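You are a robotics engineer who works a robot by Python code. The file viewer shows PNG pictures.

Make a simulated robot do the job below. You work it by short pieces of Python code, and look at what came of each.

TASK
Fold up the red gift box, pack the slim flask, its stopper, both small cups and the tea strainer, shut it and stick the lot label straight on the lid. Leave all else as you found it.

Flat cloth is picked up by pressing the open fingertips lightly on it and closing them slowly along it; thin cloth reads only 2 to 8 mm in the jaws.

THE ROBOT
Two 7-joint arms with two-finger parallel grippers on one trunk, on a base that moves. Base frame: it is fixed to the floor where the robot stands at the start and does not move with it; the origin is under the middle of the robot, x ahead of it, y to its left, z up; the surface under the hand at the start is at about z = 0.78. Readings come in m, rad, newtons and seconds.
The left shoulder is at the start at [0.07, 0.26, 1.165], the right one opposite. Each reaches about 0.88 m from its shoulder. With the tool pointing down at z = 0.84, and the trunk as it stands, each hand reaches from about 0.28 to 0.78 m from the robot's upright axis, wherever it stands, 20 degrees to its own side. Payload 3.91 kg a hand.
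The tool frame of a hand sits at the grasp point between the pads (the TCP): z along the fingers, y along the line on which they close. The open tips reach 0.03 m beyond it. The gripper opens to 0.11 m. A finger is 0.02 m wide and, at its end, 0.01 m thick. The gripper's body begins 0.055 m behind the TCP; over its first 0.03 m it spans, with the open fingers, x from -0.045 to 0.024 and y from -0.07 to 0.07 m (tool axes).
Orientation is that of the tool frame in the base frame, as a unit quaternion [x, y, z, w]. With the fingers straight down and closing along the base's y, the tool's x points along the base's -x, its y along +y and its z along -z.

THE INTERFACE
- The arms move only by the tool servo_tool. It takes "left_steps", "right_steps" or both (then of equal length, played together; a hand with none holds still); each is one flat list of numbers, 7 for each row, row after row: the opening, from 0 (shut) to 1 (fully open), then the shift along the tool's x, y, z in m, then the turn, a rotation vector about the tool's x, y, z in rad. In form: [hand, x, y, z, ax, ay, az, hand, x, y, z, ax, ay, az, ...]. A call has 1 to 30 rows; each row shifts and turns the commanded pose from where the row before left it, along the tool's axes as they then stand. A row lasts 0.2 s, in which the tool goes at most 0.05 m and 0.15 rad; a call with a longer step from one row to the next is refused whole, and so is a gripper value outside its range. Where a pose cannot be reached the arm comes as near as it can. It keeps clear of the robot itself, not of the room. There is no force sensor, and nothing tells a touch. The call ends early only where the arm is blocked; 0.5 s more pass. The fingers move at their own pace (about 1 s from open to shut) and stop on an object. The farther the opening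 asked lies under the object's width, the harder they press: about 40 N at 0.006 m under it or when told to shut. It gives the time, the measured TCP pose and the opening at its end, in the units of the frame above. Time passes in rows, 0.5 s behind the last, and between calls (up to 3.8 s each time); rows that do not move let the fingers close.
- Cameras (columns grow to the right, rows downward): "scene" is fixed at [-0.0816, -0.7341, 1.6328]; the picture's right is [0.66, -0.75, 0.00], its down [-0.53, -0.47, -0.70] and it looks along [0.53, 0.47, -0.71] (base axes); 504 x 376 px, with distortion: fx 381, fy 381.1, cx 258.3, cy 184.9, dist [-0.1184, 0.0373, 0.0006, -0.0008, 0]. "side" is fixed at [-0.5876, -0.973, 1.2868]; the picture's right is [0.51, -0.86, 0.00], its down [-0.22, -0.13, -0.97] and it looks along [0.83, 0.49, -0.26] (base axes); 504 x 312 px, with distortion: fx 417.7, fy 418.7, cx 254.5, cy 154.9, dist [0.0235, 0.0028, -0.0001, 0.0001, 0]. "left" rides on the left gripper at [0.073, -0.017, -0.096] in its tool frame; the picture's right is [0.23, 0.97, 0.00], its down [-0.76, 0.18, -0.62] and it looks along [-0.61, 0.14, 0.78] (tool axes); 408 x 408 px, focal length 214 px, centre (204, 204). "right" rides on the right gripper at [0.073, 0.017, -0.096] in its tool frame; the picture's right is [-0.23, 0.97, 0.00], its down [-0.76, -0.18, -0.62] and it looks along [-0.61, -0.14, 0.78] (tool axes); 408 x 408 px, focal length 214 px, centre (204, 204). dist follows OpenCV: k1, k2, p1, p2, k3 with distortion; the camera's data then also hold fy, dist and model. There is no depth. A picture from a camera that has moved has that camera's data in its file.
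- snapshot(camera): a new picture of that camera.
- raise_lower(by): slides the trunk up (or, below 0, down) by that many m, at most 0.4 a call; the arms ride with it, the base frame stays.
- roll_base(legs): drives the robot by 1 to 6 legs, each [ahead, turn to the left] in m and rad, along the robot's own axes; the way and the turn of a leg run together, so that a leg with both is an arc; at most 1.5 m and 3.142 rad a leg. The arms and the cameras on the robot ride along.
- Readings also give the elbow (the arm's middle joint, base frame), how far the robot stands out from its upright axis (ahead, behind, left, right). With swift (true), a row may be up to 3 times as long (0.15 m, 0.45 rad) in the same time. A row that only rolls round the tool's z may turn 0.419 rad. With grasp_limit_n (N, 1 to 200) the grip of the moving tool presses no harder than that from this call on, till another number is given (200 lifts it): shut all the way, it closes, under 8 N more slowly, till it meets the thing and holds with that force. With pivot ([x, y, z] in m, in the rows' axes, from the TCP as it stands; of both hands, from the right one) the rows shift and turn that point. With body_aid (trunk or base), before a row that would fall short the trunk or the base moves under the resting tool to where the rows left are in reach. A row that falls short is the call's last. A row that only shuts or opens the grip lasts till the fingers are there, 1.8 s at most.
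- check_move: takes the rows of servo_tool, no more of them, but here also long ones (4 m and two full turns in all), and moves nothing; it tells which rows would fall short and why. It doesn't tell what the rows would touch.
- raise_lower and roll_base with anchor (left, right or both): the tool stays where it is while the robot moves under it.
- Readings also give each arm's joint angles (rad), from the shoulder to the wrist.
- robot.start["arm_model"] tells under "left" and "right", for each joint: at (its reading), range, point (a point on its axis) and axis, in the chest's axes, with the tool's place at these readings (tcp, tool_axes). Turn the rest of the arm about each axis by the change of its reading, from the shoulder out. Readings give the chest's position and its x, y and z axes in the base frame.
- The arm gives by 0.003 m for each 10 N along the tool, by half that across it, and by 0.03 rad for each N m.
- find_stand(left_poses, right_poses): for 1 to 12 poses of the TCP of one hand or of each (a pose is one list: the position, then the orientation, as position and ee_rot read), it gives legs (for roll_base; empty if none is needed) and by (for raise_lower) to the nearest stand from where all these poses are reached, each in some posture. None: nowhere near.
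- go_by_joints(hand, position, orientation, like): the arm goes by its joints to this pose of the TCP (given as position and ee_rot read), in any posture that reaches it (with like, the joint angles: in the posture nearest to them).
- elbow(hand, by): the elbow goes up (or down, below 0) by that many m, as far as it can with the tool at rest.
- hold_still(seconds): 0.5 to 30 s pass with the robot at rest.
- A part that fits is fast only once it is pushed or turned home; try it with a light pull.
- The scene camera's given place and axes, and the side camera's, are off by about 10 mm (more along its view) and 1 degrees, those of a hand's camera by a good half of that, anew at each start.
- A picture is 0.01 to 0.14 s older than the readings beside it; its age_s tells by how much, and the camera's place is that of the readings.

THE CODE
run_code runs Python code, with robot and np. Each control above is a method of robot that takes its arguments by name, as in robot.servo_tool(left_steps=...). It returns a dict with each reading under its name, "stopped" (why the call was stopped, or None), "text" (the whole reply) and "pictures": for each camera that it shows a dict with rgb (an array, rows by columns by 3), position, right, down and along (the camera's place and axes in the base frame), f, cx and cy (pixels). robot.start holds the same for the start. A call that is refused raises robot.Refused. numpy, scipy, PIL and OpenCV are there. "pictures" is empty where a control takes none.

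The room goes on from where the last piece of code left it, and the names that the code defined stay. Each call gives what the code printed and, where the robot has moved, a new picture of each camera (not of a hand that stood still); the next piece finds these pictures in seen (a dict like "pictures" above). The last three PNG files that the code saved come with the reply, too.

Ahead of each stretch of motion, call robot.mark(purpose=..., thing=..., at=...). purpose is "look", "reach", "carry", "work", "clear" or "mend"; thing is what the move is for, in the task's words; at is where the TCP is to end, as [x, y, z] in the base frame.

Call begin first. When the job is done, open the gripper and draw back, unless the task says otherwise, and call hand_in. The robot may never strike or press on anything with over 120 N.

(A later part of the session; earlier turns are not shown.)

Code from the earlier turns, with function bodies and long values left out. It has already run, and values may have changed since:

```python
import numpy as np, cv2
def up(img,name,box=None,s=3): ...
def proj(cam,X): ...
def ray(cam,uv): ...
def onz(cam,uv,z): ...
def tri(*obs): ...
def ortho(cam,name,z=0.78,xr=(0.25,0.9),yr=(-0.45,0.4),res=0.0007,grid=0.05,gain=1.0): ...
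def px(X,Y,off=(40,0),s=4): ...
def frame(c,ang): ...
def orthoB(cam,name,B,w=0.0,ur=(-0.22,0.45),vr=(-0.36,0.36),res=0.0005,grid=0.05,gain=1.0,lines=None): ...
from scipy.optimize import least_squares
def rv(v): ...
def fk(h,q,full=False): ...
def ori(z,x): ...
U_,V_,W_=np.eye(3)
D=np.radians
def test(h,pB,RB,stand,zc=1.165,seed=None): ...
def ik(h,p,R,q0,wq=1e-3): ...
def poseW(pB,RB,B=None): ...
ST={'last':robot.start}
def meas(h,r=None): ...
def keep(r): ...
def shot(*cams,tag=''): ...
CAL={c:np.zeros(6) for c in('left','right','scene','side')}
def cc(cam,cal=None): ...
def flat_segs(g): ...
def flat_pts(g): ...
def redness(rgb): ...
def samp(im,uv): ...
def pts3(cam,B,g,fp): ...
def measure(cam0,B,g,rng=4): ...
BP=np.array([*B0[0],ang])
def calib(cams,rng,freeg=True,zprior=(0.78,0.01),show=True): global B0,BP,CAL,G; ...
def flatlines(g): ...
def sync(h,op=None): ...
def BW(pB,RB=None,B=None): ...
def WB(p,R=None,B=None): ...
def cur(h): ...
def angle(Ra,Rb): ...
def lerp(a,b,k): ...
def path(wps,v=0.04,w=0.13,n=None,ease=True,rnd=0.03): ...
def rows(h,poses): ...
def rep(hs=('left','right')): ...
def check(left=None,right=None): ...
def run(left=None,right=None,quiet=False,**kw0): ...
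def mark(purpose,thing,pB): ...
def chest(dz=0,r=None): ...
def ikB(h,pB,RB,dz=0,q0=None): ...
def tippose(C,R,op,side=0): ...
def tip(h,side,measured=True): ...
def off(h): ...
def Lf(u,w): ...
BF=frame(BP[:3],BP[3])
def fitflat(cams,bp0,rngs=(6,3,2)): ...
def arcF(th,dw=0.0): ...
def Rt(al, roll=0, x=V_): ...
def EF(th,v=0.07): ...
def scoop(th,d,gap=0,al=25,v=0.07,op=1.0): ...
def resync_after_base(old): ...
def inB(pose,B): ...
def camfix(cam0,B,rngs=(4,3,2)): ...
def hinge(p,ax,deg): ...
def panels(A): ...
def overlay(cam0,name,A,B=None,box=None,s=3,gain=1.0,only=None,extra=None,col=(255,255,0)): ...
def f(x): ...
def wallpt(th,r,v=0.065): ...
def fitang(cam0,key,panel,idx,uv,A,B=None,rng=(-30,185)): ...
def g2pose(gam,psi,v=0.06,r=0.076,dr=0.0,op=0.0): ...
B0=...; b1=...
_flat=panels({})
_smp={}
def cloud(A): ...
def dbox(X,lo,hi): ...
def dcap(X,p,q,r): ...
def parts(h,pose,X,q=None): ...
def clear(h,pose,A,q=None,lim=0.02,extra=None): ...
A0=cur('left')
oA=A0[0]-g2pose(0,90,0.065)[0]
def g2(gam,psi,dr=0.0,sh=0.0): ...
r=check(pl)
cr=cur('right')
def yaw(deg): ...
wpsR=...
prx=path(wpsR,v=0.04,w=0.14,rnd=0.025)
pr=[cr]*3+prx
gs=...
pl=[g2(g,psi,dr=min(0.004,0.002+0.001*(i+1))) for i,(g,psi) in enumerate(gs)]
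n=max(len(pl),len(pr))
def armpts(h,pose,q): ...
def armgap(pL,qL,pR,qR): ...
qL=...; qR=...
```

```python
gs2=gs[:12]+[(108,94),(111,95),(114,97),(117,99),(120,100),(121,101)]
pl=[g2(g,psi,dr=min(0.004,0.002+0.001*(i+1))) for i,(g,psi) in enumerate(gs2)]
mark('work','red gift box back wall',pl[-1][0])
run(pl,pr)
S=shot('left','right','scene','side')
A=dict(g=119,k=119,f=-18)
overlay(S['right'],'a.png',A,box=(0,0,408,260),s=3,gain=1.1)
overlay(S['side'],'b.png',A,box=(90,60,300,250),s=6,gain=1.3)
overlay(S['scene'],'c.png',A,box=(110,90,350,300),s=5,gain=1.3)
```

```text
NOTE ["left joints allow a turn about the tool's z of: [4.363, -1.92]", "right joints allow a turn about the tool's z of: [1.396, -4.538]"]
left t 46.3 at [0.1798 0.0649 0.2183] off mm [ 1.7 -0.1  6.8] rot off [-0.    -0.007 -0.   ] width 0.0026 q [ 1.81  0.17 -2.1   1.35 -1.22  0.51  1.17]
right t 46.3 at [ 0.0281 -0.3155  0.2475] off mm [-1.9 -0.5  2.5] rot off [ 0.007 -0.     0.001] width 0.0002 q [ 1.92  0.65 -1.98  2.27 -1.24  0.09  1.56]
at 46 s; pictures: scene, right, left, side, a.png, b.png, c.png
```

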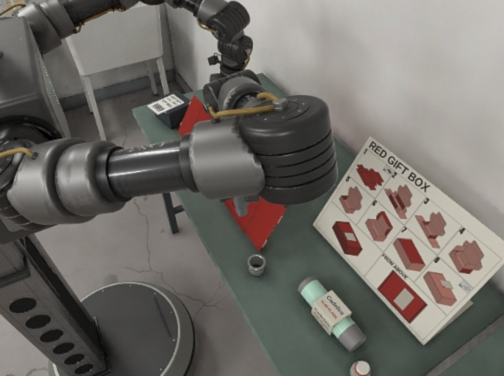

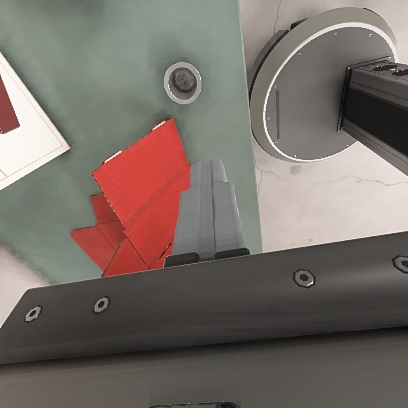

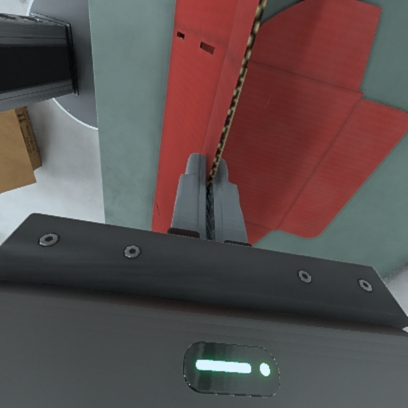

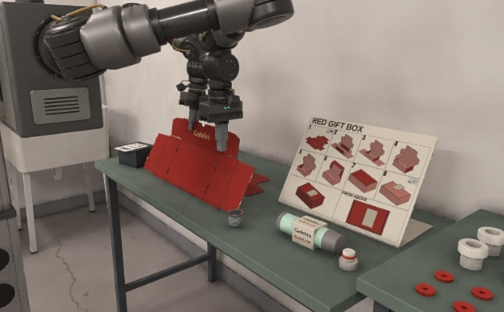

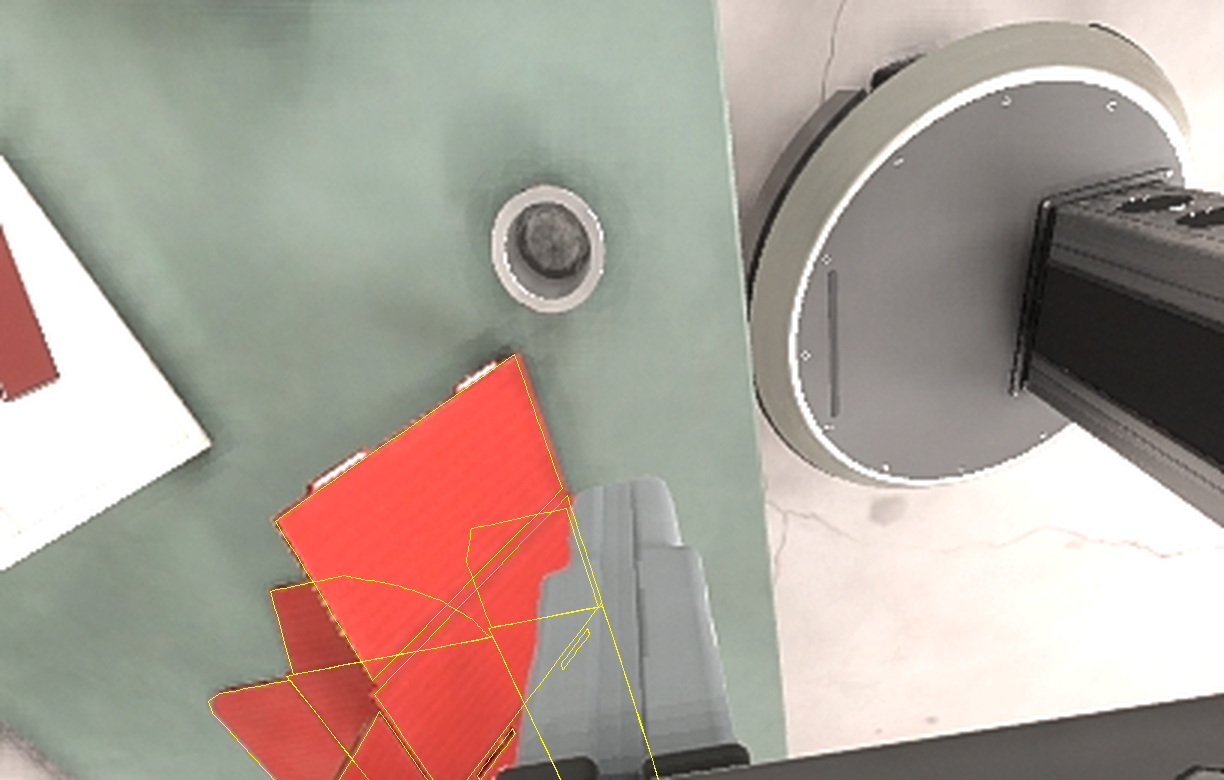

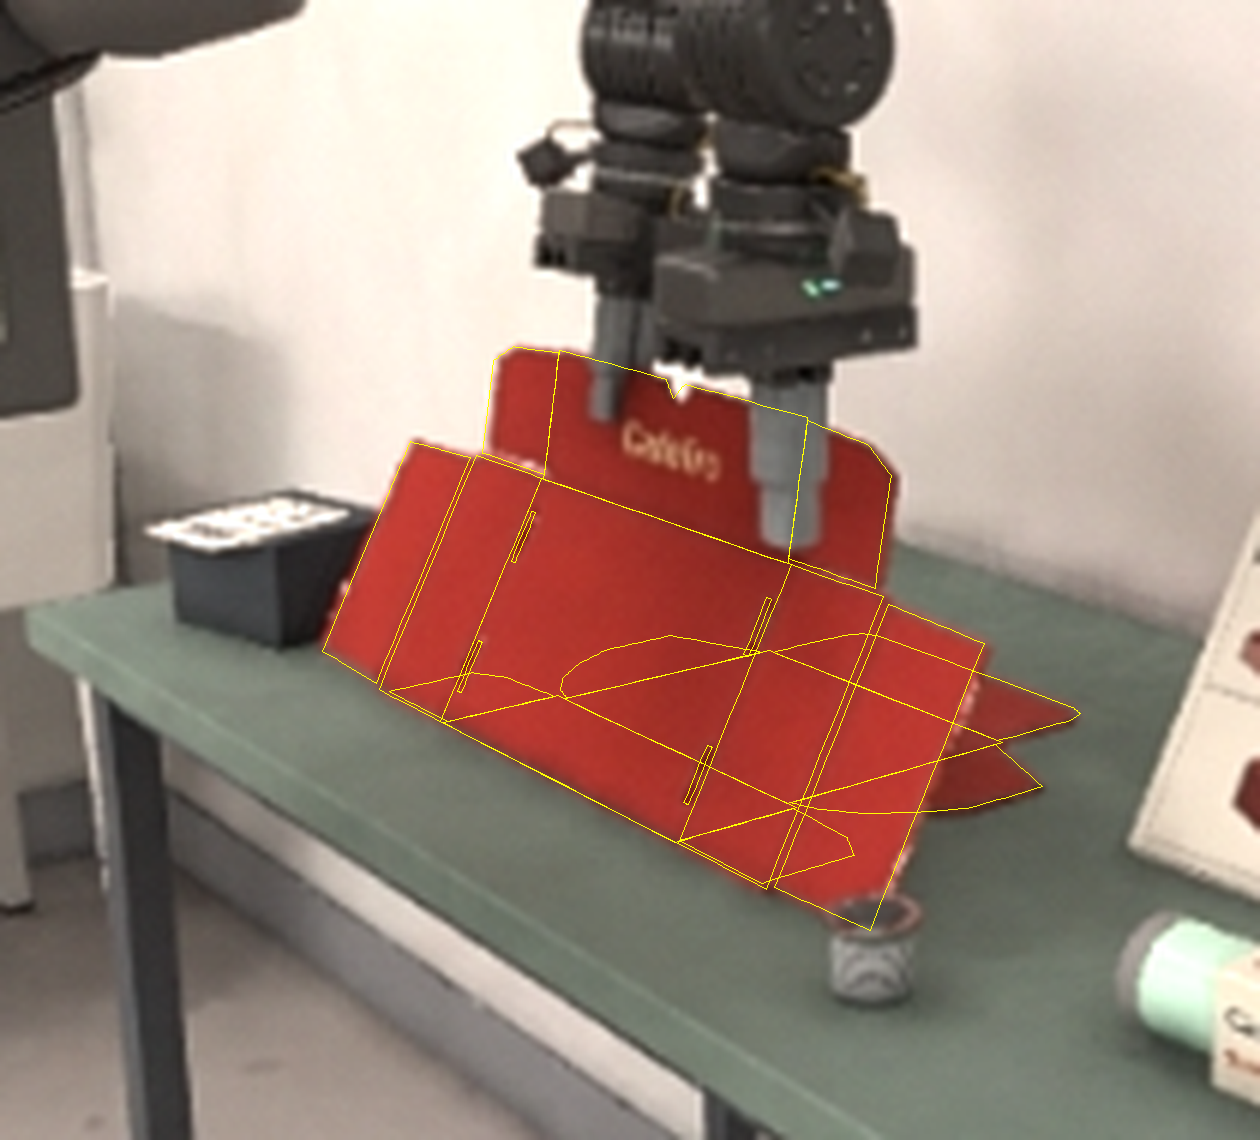

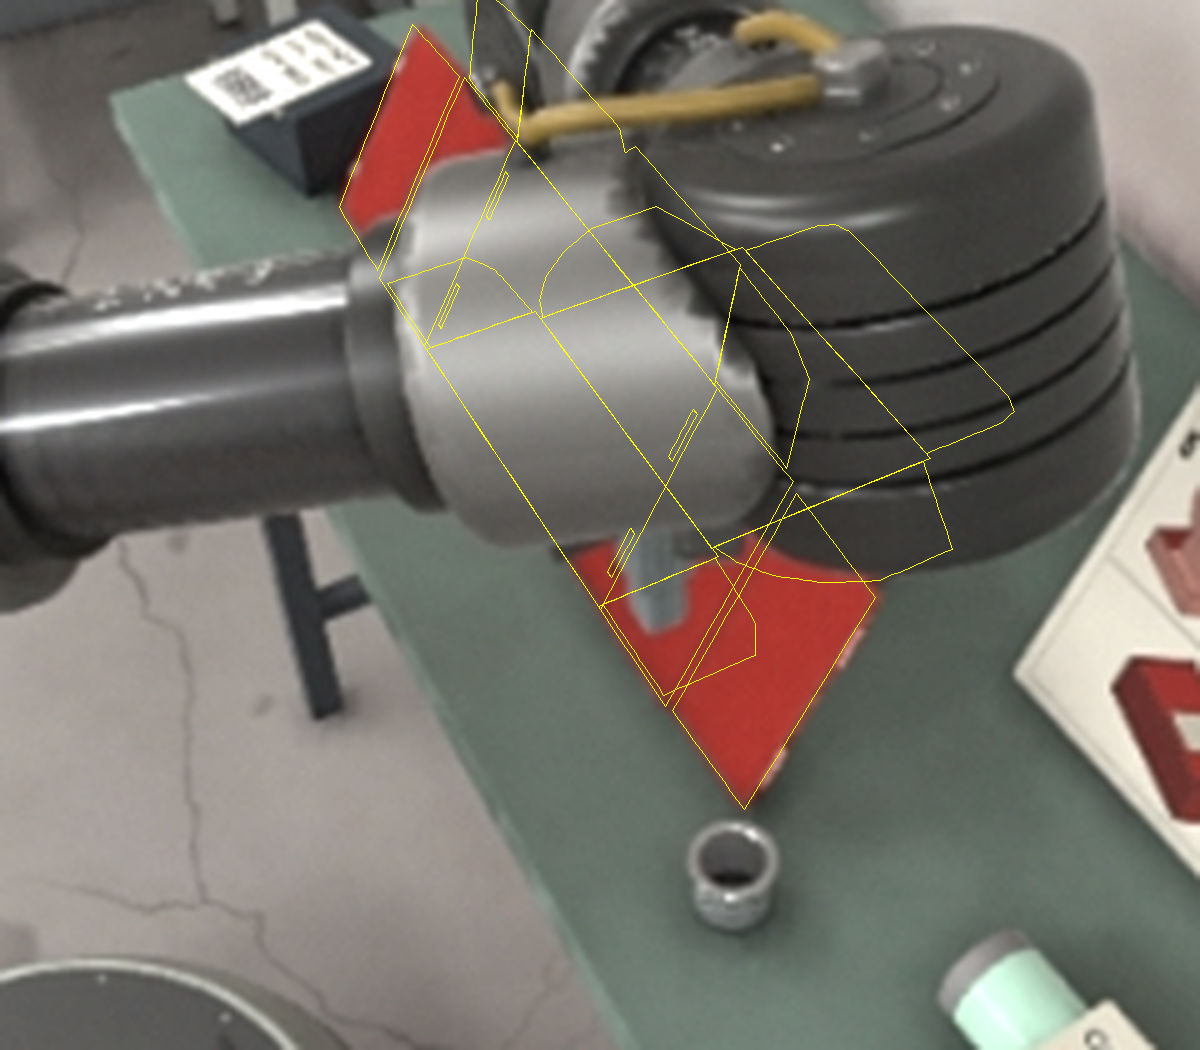

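```python
pl=[g2(g,psi,dr=dr) for g,psi,dr in((126,103,0.0035),(132,105,0.003),(137,106,0.0025),(139,106,0.002))]
r=check(pl)
if 'short' not in r['text']:
    mark('work','red gift box back wall',pl[-1][0])
    run(pl)
    S=shot('left','right','side')
    A=dict(g=137,k=137,f=-31)
    overlay(S['right'],'a.png',A,box=(0,0,408,260),s=3,gain=1.1)
    overlay(S['side'],'b.png',A,box=(90,60,300,250),s=6,gain=1.3)
```

```text
CHECK: every row is in reach
NOTE ["left joints allow a turn about the tool's z of: [4.189, -2.269]"]
left t 47.6 at [0.2228 0.0627 0.1836] off mm [-1.2 -2.3  4.3] rot off [-0.004  0.003  0.006] width 0.0026 q [ 1.7  -0.05 -2.35  0.84 -1.23  0.83  0.89]
at 48 s; pictures: scene, left, side, a.png, b.png
```

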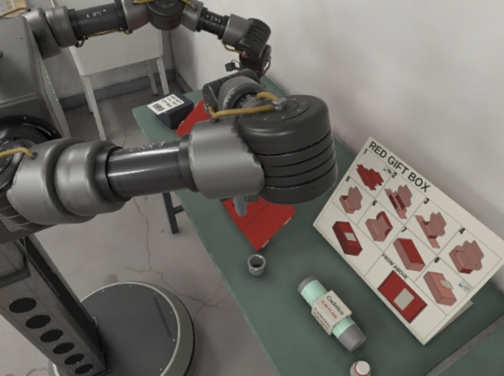

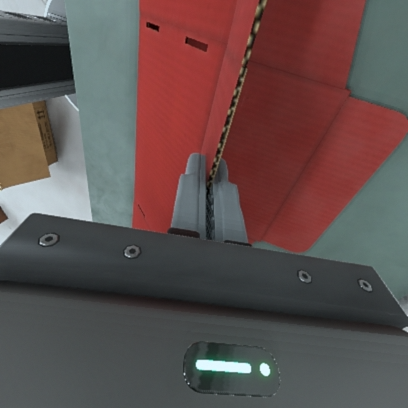

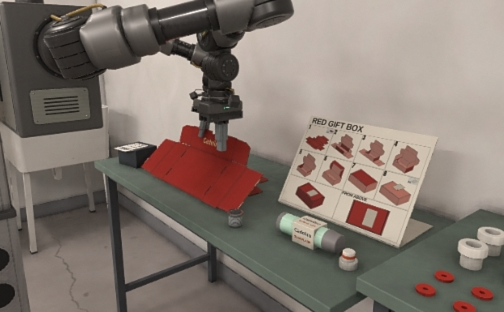

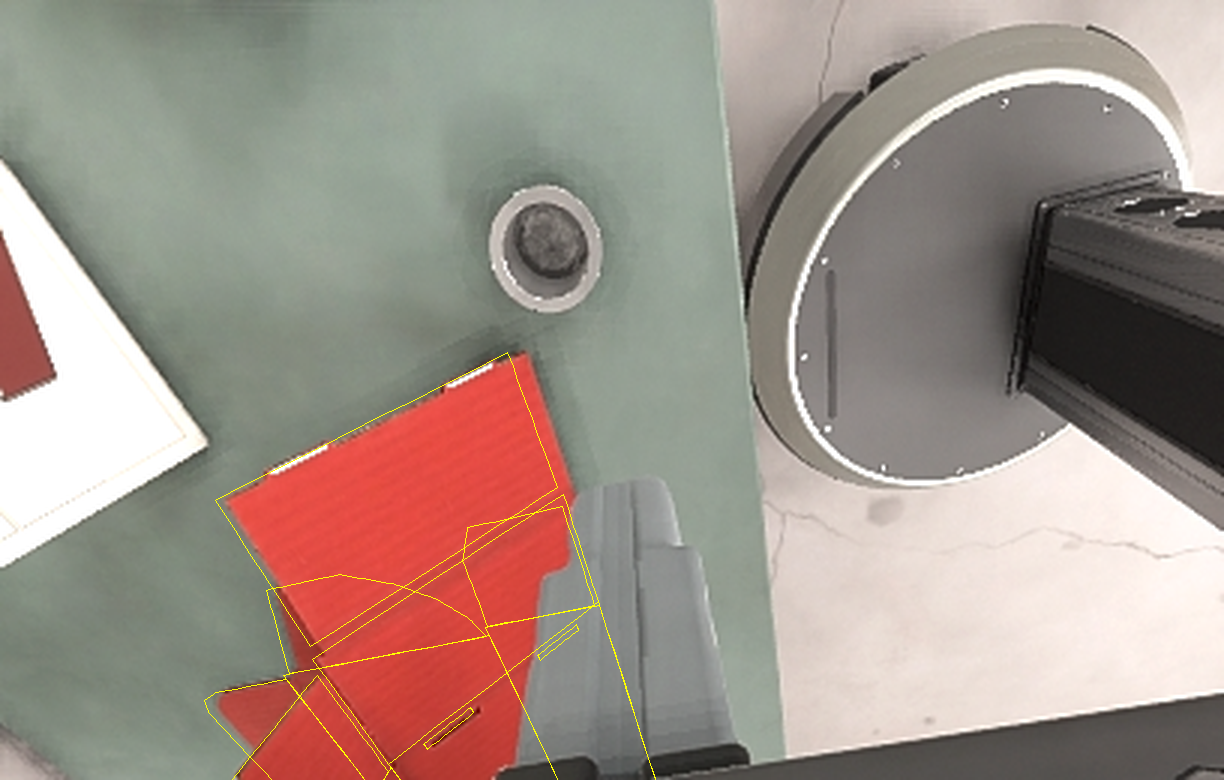

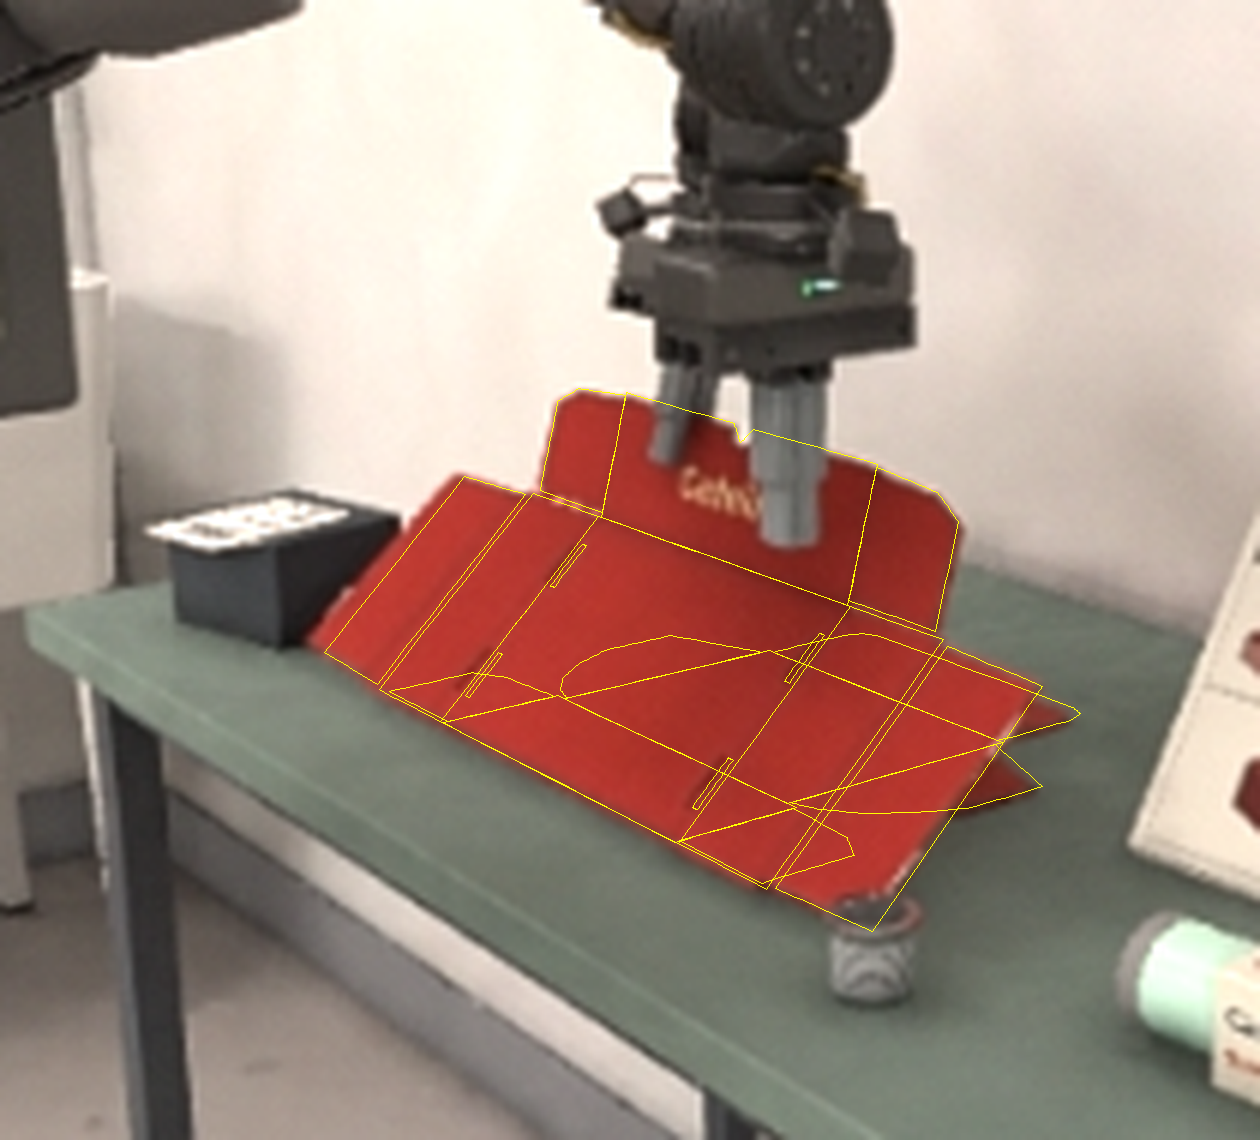

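```python
ret=((135,105),(127,101),(116,96),(104,91),(92,88),(80,86),(68,85),(56,85),(45,86),(34,88),(24,89),(15,90),(7,90),(2,90),(0.3,90))
pl=[g2(g,psi,dr=0.0,sh=-0.004+0.012*np.clip((95-g)/60,0,1)) for g,psi in ret]
r=check(pl)
if 'short' not in r['text']:
    mark('work','red gift box back wall',pl[-1][0])
    run(pl)
    S=shot('left','right','side','scene')
    b1=b1+np.r_[B0[1][:2,0]*0.008,0,0];B0=frame(b1[:3],b1[3])
    A=dict(k=85,f=90)
    overlay(S['right'],'a.png',A,box=(0,0,408,260),s=3,gain=1.1)
    overlay(S['side'],'b.png',A,box=(90,30,300,250),s=5,gain=1.3)
    overlay(S['left'],'c.png',A,box=(0,0,408,260),s=3,gain=1.3)
```

```text
CHECK: every row is in reach
NOTE ["left joints allow a turn about the tool's z of: [5.061, -0.873]"]
left t 51.1 at [-0.0736  0.0648  0.079 ] off mm [-1.  -0.1  1.2] rot off [-0.003 -0.008 -0.   ] width 0.0026 q [ 1.52  0.18 -2.12  2.33 -1.18 -0.42  2.09]
at 51 s; pictures: scene, left, side, a.png, b.png, c.png
```

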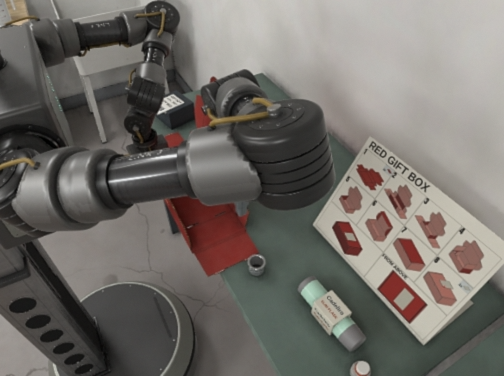

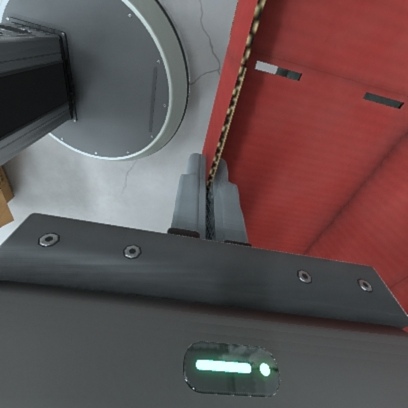

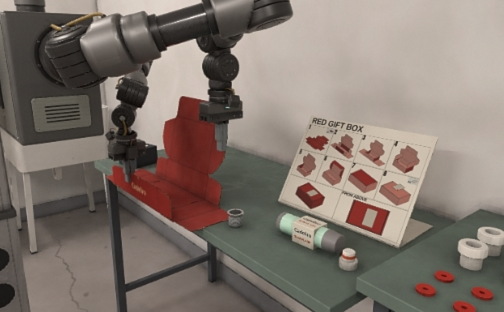

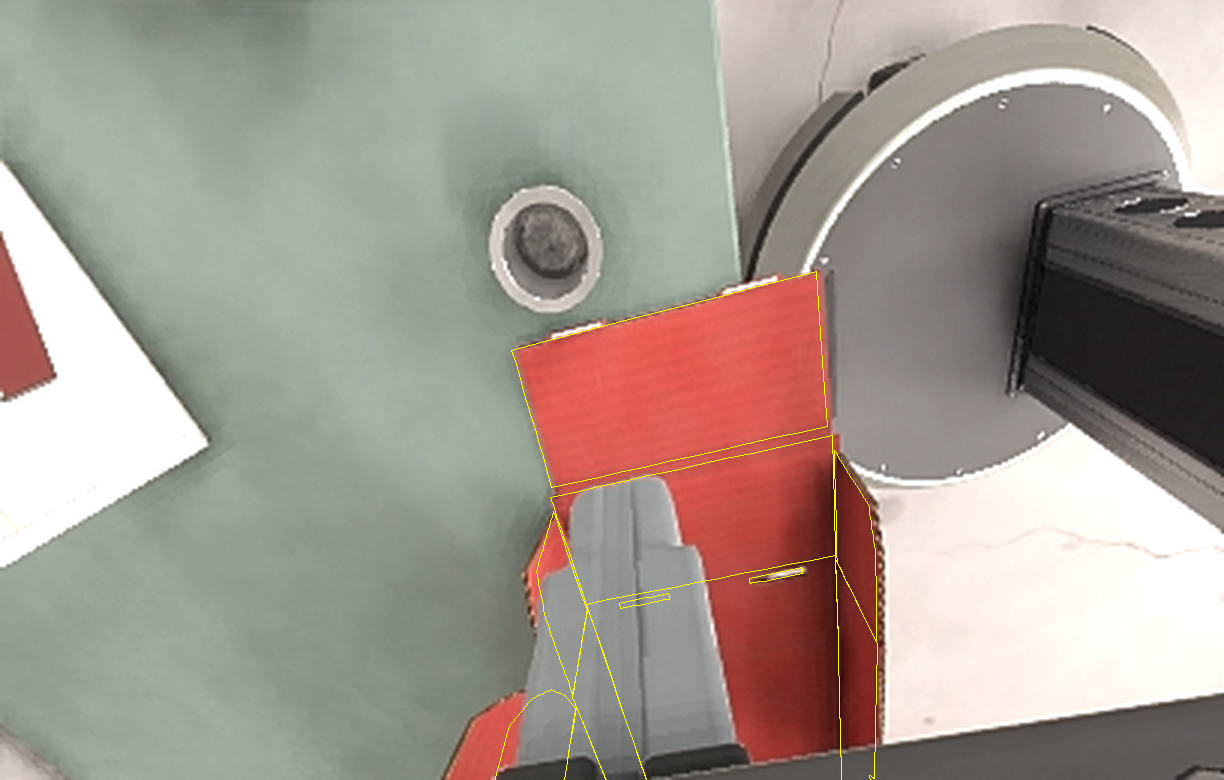

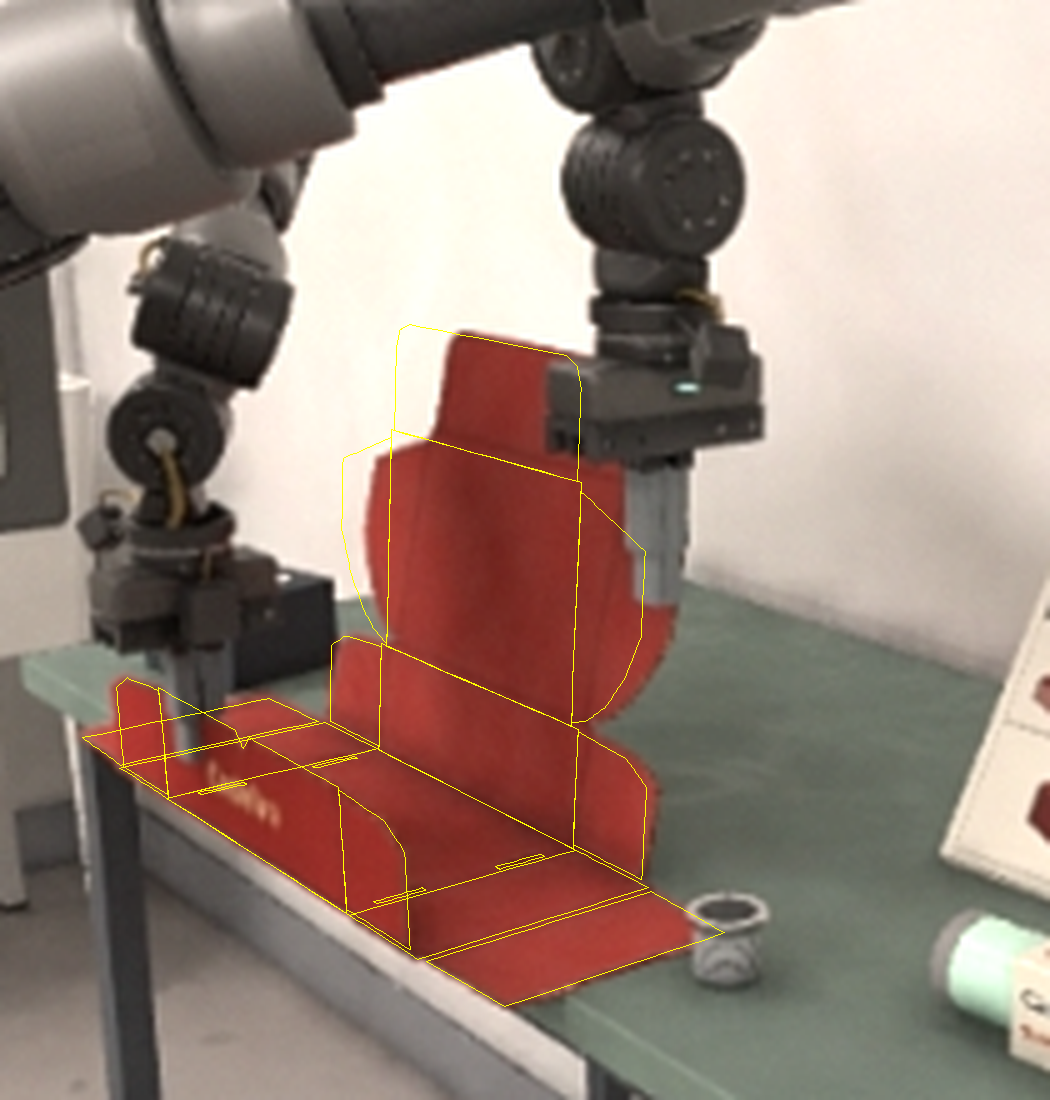

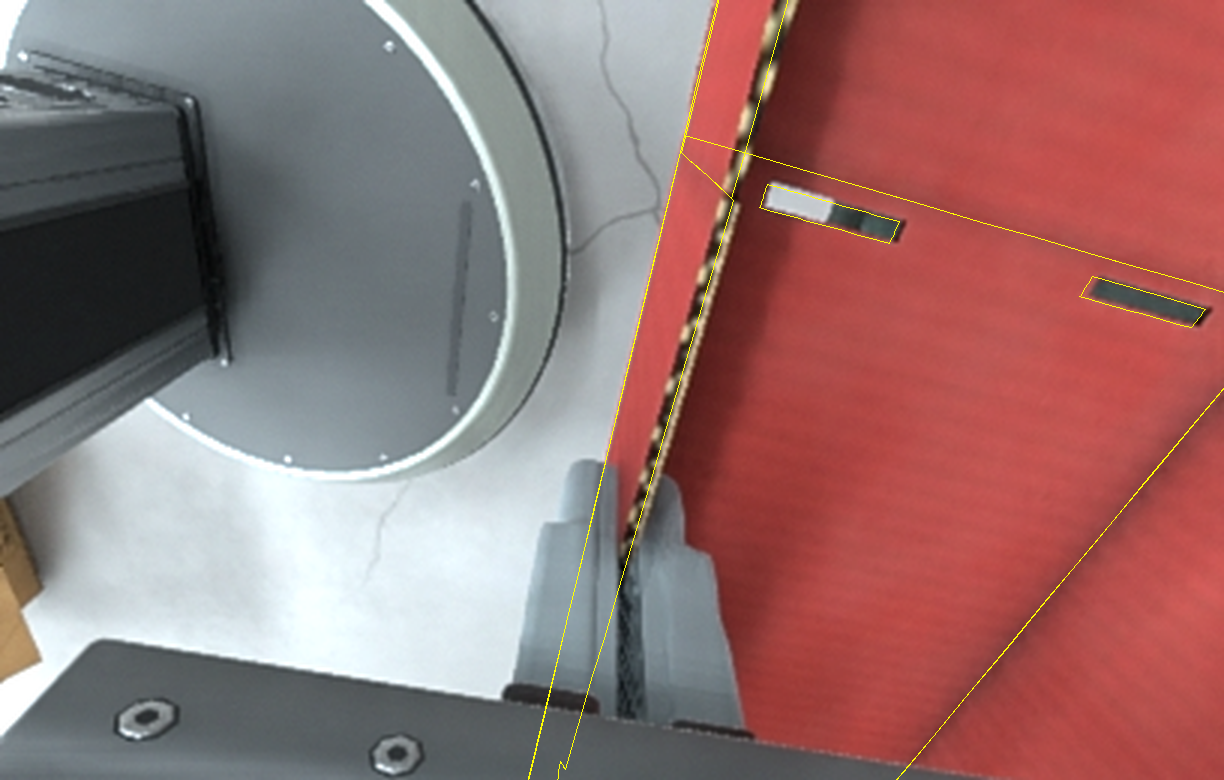

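```python
# outline samples of each panel (flat coordinates) with outward normals
_edge={}
for n,(X,_) in _flat.items():
    if n.startswith('slot') or n=='base': continue
    cen=X.mean(0);L=[]
    for p,q in zip(X,np.roll(X,-1,0)):
        ln=np.linalg.norm(q-p)
        if ln<0.016: continue
        d=(q-p)/ln;nn=np.array([d[1],-d[0],0]);nn*=np.sign(nn@((p+q)/2-cen))
        for t in np.linspace(0.15,0.85,max(2,int(ln/0.01))): L.append(np.r_[p+t*(q-p),d,nn])
    _edge[n]=np.array(L)
def outline(A,bp):
    B=frame(bp[:3],bp[3]);PN=panels(A);X=[];T=[];Nn=[]
    for n,E in _edge.items():
        Tm=PN[n][1];R=B[1]@Tm[:3,:3];X.append((E[:,:3]@Tm[:3,:3].T+Tm[:3,3])@B[1].T+B[0]);T.append(E[:,3:6]@R.T);Nn.append(E[:,6:9]@R.T)
    return np.vstack(X),np.vstack(T),np.vstack(Nn)
def redn(rgb):
    f=rgb.astype(float)+4;return (f[...,0]-f[...,1])/(f[...,0]+f[...,1])
def measure2(cam0,A,bp,rng):
    cam=cc(cam0);X,T,Nn=outline(A,bp);uv=proj(cam,X);t=proj(cam,X+0.001*T)-uv;t/=np.linalg.norm(t,axis=1)[:,None]+1e-12
    n=np.c_[-t[:,1],t[:,0]];o=proj(cam,X+0.001*Nn)-uv;n[(n*o).sum(1)<0]*=-1
    rn=redn(cam['rgb']);rd=redness(cam['rgb']);H_,W2=rn.shape;ss=np.arange(-rng-2,rng+2.01,0.25);res=[]
    for i in range(len(X)):
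        if not(rng+3<uv[i,0]<W2-rng-3 and rng+3<uv[i,1]<H_-rng-3) or (X[i]-cam['position'])@cam['along']<0.03: continue
        g_=uv[i]+ss[:,None,None]*n[i]+np.array([-1,0,1])[None,:,None]*t[i];pn=samp(rn,g_).mean(1)
        if pn[:4].mean()<0.25 or pn[-4:].mean()>0.1: continue
        pr=samp(rd,g_).mean(1);m=(pr[:4].mean()+pr[-4:].mean())/2;k=np.where((pr[:-1]>=m)&(pr[1:]<m))[0]
        if len(k)!=1: continue
        k=k[0];s=ss[k]+0.25*(pr[k]-m)/(pr[k]-pr[k+1]);res.append((i,*(uv[i]+s*n[i]),*n[i]))
    return np.array(res)
def fitbox(cams,A,bp,keys,pose=True,rngs=(7,4,2.5,2)):
    A=dict(A);bp=np.array(bp,float);A0_=dict(A);bp0=bp.copy()
    for rng in rngs:
        obs=[(c,measure2(c,A,bp,rng)) for c in cams];obs=[o for o in obs if len(o[1])>3]
        def un(x): return {**A,**dict(zip(keys,x[3:3+len(keys)]*1000))},np.array([x[0],x[1],bp[2],x[2]]),x[3+len(keys):].reshape(-1,6)
        def f(x):
            A_,b_,jit=un(x);X=outline(A_,b_)[0];R=[]
            for (c,o),j in zip(obs,jit):
                cam=cc(c,{c['name']:CAL[c['name']]+j});R.append(((proj(cam,X[o[:,0].astype(int)])-o[:,1:3])*o[:,3:5]).sum(1)/0.5)
                R.append(j/(np.array([7e-4]*3+[2e-3]*3) if c['name'] in('left','right') else np.array([1e-4]*3+[2e-4]*3)))
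            R.append((b_-bp0)[[0,1,3]]/(np.array([0.01,0.01,0.05]) if pose else 1e-6));R.append([(A_[k]-A0_.get(k,0))/25 for k in keys])
            return np.concatenate(R)
        s=least_squares(f,np.r_[bp[0],bp[1],bp[3],[A.get(k,0)/1000 for k in keys],np.zeros(6*len(obs))],loss='cauchy',x_scale=1e-3,max_nfev=20)
        A,bp,_=un(s.x)
    sd=np.sqrt(np.diag(np.linalg.pinv(s.jac.T@s.jac)))
    print('fit',[(c['name'],len(o)) for c,o in obs],'at',np.round(WB(bp[:3],B=BF)[:2],4),'turn %.2f'%np.degrees(bp[3]-BP[3]),{k:'%.1f+-%.1f'%(A[k],sd[3+i]*1000) for i,k in enumerate(keys)})
    return A,bp
A,b1=fitbox(list(S.values()),dict(k=79,l=-4,f=90),b1,['k','l','t','f']);B0=frame(b1[:3],b1[3])
overlay(S['side'],'b.png',A,box=(90,60,300,250),s=6,gain=1.3);rep()
```

```text
fit [('left', 22), ('right', 71), ('side', 186), ('scene', 104)] at [-0.1604 -0.0026] turn 0.65 {'k': '78.4+-0.5', 'l': '-1.2+-0.8', 't': '-5.0+-3.1', 'f': '90.1+-0.4'}
left t 51.1 at [-0.0803  0.0683  0.079 ] off mm [-1.  -0.1  1.2] rot off [-0.003 -0.008 -0.   ] width 0.0026 q [ 1.52  0.18 -2.12  2.33 -1.18 -0.42  2.09]
right t 51.1 at [ 0.0199 -0.3123  0.246 ] off mm [-2.5 -0.5  1. ] rot off [0.006 0.001 0.003] width 0.0002 q [ 1.96  0.66 -1.96  2.28 -1.26  0.14  1.57]
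at 51 s; pictures: b.png
```

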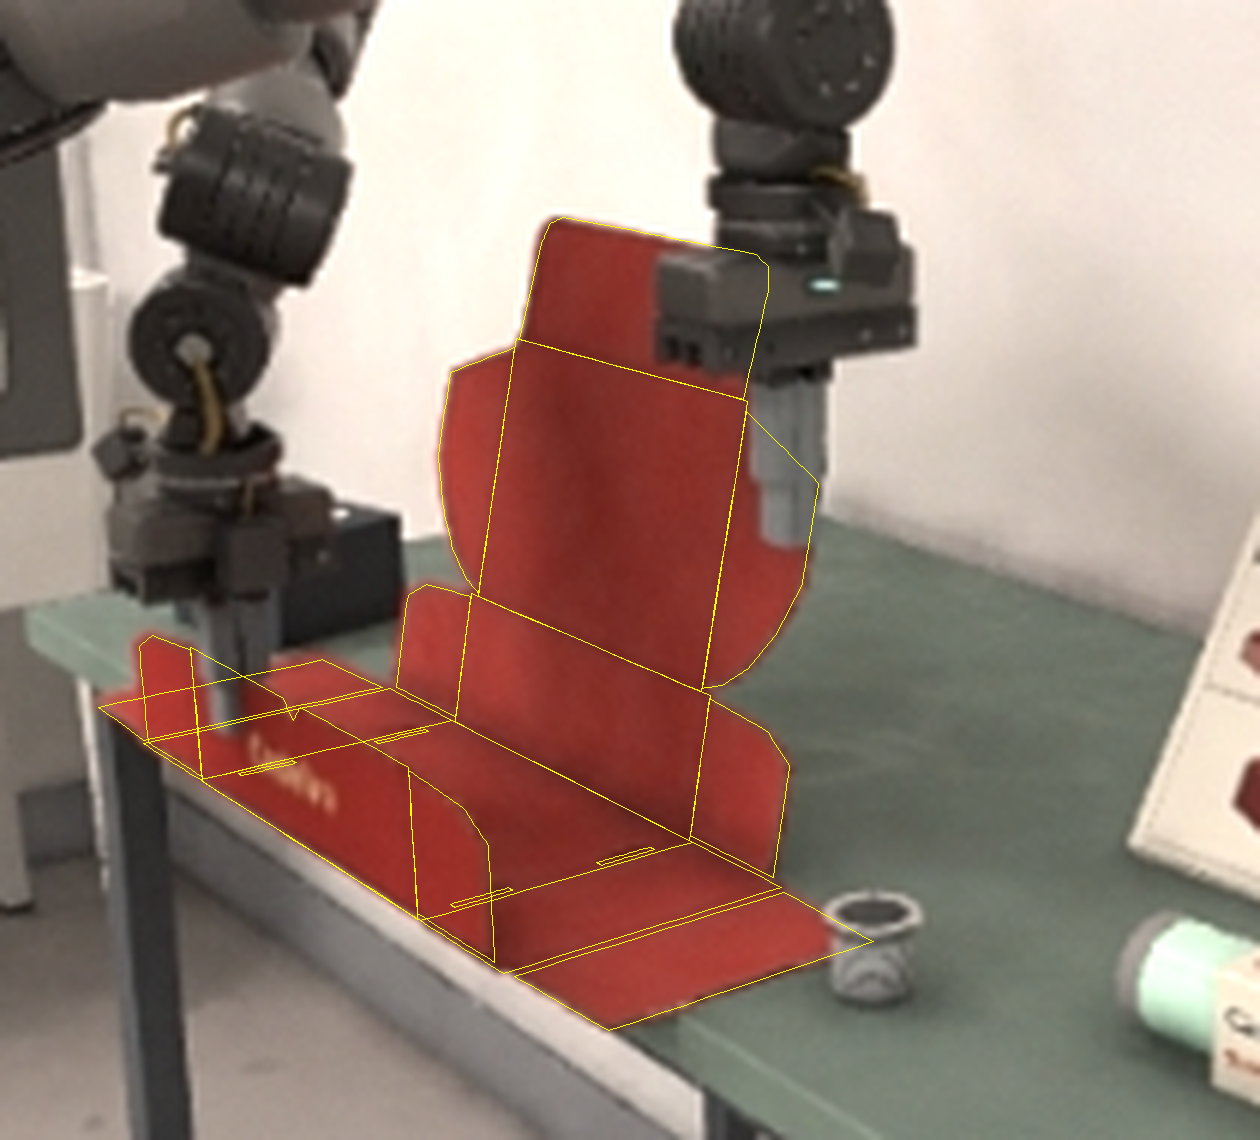

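```python
def simulate(pl=None,pr=None,As=None,lim=0.008,skip=(),every=1,extra=None):
    n=max(len(x) for x in(pl,pr) if x);q={h:np.array(ST['last'][h+'_joint angles']) for h in('left','right')}
    for i in range(n):
        Ps={'left':pl[min(i,len(pl)-1)] if pl else cur('left'),'right':pr[min(i,len(pr)-1)] if pr else cur('right')};txt=''
        Ai=As[min(i,len(As)-1)] if isinstance(As,list) else As
        for h,x in(('left',pl),('right',pr)):
            q[h],e,_=ikB(h,Ps[h][0],Ps[h][1],0,q[h])
            if x and i<len(x):
                txt+=' %s %s'%(h[0],np.round(Ps[h][0],3))+(' IKERR %.3f'%e if e>0.002 else '')+' '+str([c for c in clear(h,Ps[h],Ai,q[h],lim,extra) if (c[1],c[2]) not in skip and c[2] not in skip][:4])
        if i%every==0 or i==n-1: print(i,'gap %.3f'%armgap(Ps['left'],q['left'],Ps['right'],q['right']),txt)
RH2=Rt(5,0,U_)
hold=tippose([0.014,-0.075,-0.004],RH2,0.8)
pr=path([cur('right'),tippose([0.012,-0.095,0.05],RH2,0.8),tippose([0.014,-0.075,0.010],RH2,0.8)],v=0.04,w=0.14)+[tippose([0.014,-0.075,0.001],RH2,0.8),hold]
simulate(None,pr,A,lim=0.015)
check(None,pr)
R0=Rt(0);ths=[(90,0.25),(90,0.4),(100,0.4),(112,0.4),(124,0.4),(135,0.4),(144,0.4),(151,0.4),(154,0.4)]
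pl=[tippose(wallpt(t,0.048+0.008*(t-90)/60,0.07)+[-0.001,0,0],R0,op,-1) for t,op in ths]
for p,(t,_) in zip(pl,ths): print(t,clear('left',p,{**A,'f':t},None,0.01),clear('right',(hold[0]+[0,0,0.0055],*hold[1:]),{**A,'f':t},None,0.012))
```

```text
0 gap 0.269  r [ 0.022 -0.303  0.238] []
1 gap 0.247  r [ 0.021 -0.284  0.224] []
2 gap 0.225  r [ 0.02  -0.266  0.21 ] []
3 gap 0.204  r [ 0.019 -0.248  0.196] []
4 gap 0.184  r [ 0.017 -0.229  0.182] []
5 gap 0.164  r [ 0.016 -0.211  0.168] []
6 gap 0.145  r [ 0.015 -0.193  0.154] []
7 gap 0.127  r [ 0.014 -0.174  0.14 ] []
8 gap 0.108  r [ 0.013 -0.156  0.126] []
9 gap 0.087  r [ 0.012 -0.138  0.112] []
10 gap 0.068  r [ 0.011 -0.119  0.098] []
11 gap 0.049  r [ 0.01  -0.101  0.083] []
12 gap 0.035  r [ 0.011 -0.084  0.057] []
13 gap 0.031  r [ 0.011 -0.075  0.04 ] [(9, 'f+', 'base'), (9, 'f+', 'sR'), (9, 'f-', 'base'), (11, 'cam', 'l')]
14 gap 0.034  r [ 0.011 -0.075  0.031] [(0, 'f+', 'base'), (0, 'f-', 'base'), (4, 'f+', 'sR'), (9, 'cam', 'l')]
15 gap 0.036  r [ 0.011 -0.075  0.026] [(-4, 'f+', 'base'), (-2, 'f-', 'base'), (4, 'f+', 'sR'), (8, 'cam', 'l')]
CHECK: every row is in reach
90 [(1, 'f-', 'f')] [(0, 'f+', 'base'), (0, 'f-', 'base'), (4, 'f+', 'sR'), (9, 'cam', 'l')]
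90 [(1, 'f-', 'f')] [(0, 'f+', 'base'), (0, 'f-', 'base'), (4, 'f+', 'sR'), (9, 'cam', 'l')]
100 [(1, 'f-', 'f')] [(0, 'f+', 'base'), (0, 'f-', 'base'), (4, 'f+', 'sR'), (9, 'cam', 'l')]
112 [(2, 'f-', 'f')] [(0, 'f+', 'base'), (0, 'f-', 'base'), (4, 'f+', 'sR'), (9, 'cam', 'l')]
124 [(3, 'f-', 'f')] [(0, 'f+', 'base'), (0, 'f-', 'base'), (4, 'f+', 'sR'), (9, 'cam', 'l')]
135 [(3, 'f-', 'f')] [(0, 'f+', 'base'), (0, 'f-', 'base'), (4, 'f+', 'sR'), (9, 'cam', 'l')]
144 [(2, 'f-', 'f')] [(0, 'f+', 'base'), (0, 'f-', 'base'), (4, 'f+', 'sR'), (9, 'cam', 'l')]
151 [(1, 'f-', 'f')] [(0, 'f+', 'base'), (0, 'f-', 'base'), (4, 'f+', 'sR'), (9, 'cam', 'l'), (10, 'f+', 'f'), (10, 'f-', 'f'), (12, 'f+', 'efR')]
154 [(1, 'f-', 'f')] [(0, 'f+', 'base'), (0, 'f-', 'base'), (4, 'f+', 'sR'), (9, 'cam', 'l'), (9, 'f+', 'f'), (9, 'f-', 'f'), (10, 'f+', 'efR')]
at 51 s; pictures: scene, side
```

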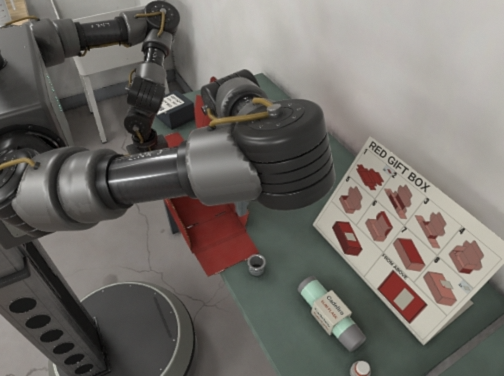

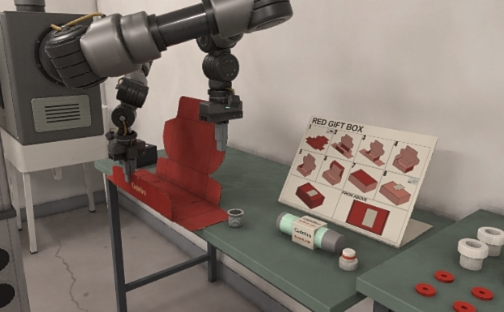

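```python
mark('reach','red gift box',hold[0])
run(None,pr)
ths=[(92,0.2),(97,0.4),(106,0.4),(118,0.4),(130,0.4),(140,0.4),(147,0.4),(150,0.4)]
pl=[tippose(wallpt(t,0.048+0.008*(t-90)/60,0.07),R0,op,-1) for t,op in ths]
mark('work','red gift box front wall',pl[-1][0])
run(pl)
S=shot('left','right','side','scene')
A2,b2=fitbox(list(S.values()),{**A,'f':148},b1,['k','l','f'])
overlay(S['left'],'a.png',A2,frame(b2[:3],b2[3]),box=(0,0,408,260),s=3,gain=1.3)
overlay(S['right'],'c.png',A2,frame(b2[:3],b2[3]),box=(0,0,408,260),s=3)
overlay(S['side'],'b.png',A2,frame(b2[:3],b2[3]),box=(90,60,300,250),s=6,gain=1.3)
```

```text
NOTE ["right joints allow a turn about the tool's z of: [2.793, -3.316]"]
right t 54.5 at [ 0.009  -0.0764  0.0341] off mm [-2.4 -1.4  8.2] rot off [ 0.003 -0.004  0.003] width 0.088 q [ 1.48 -0.09 -2.13  1.76 -1.07 -0.27  0.24]
NOTE ["left joints allow a turn about the tool's z of: [4.712, -1.222]"]
left t 56.3 at [-0.0155  0.0687  0.0617] off mm [-4.7 -1.3  2.7] rot off [-0.003  0.012  0.   ] width 0.0446 q [ 1.51  0.28 -2.08  2.09 -1.12 -0.29  1.77]
fit [('left', 9), ('side', 179), ('scene', 133)] at [-0.1505 -0.0004] turn -2.13 {'k': '78.8+-0.5', 'l': '0.6+-0.8', 'f': '138.2+-1.1'}
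at 56 s; pictures: scene, right, left, side, a.png, c.png, b.png
```

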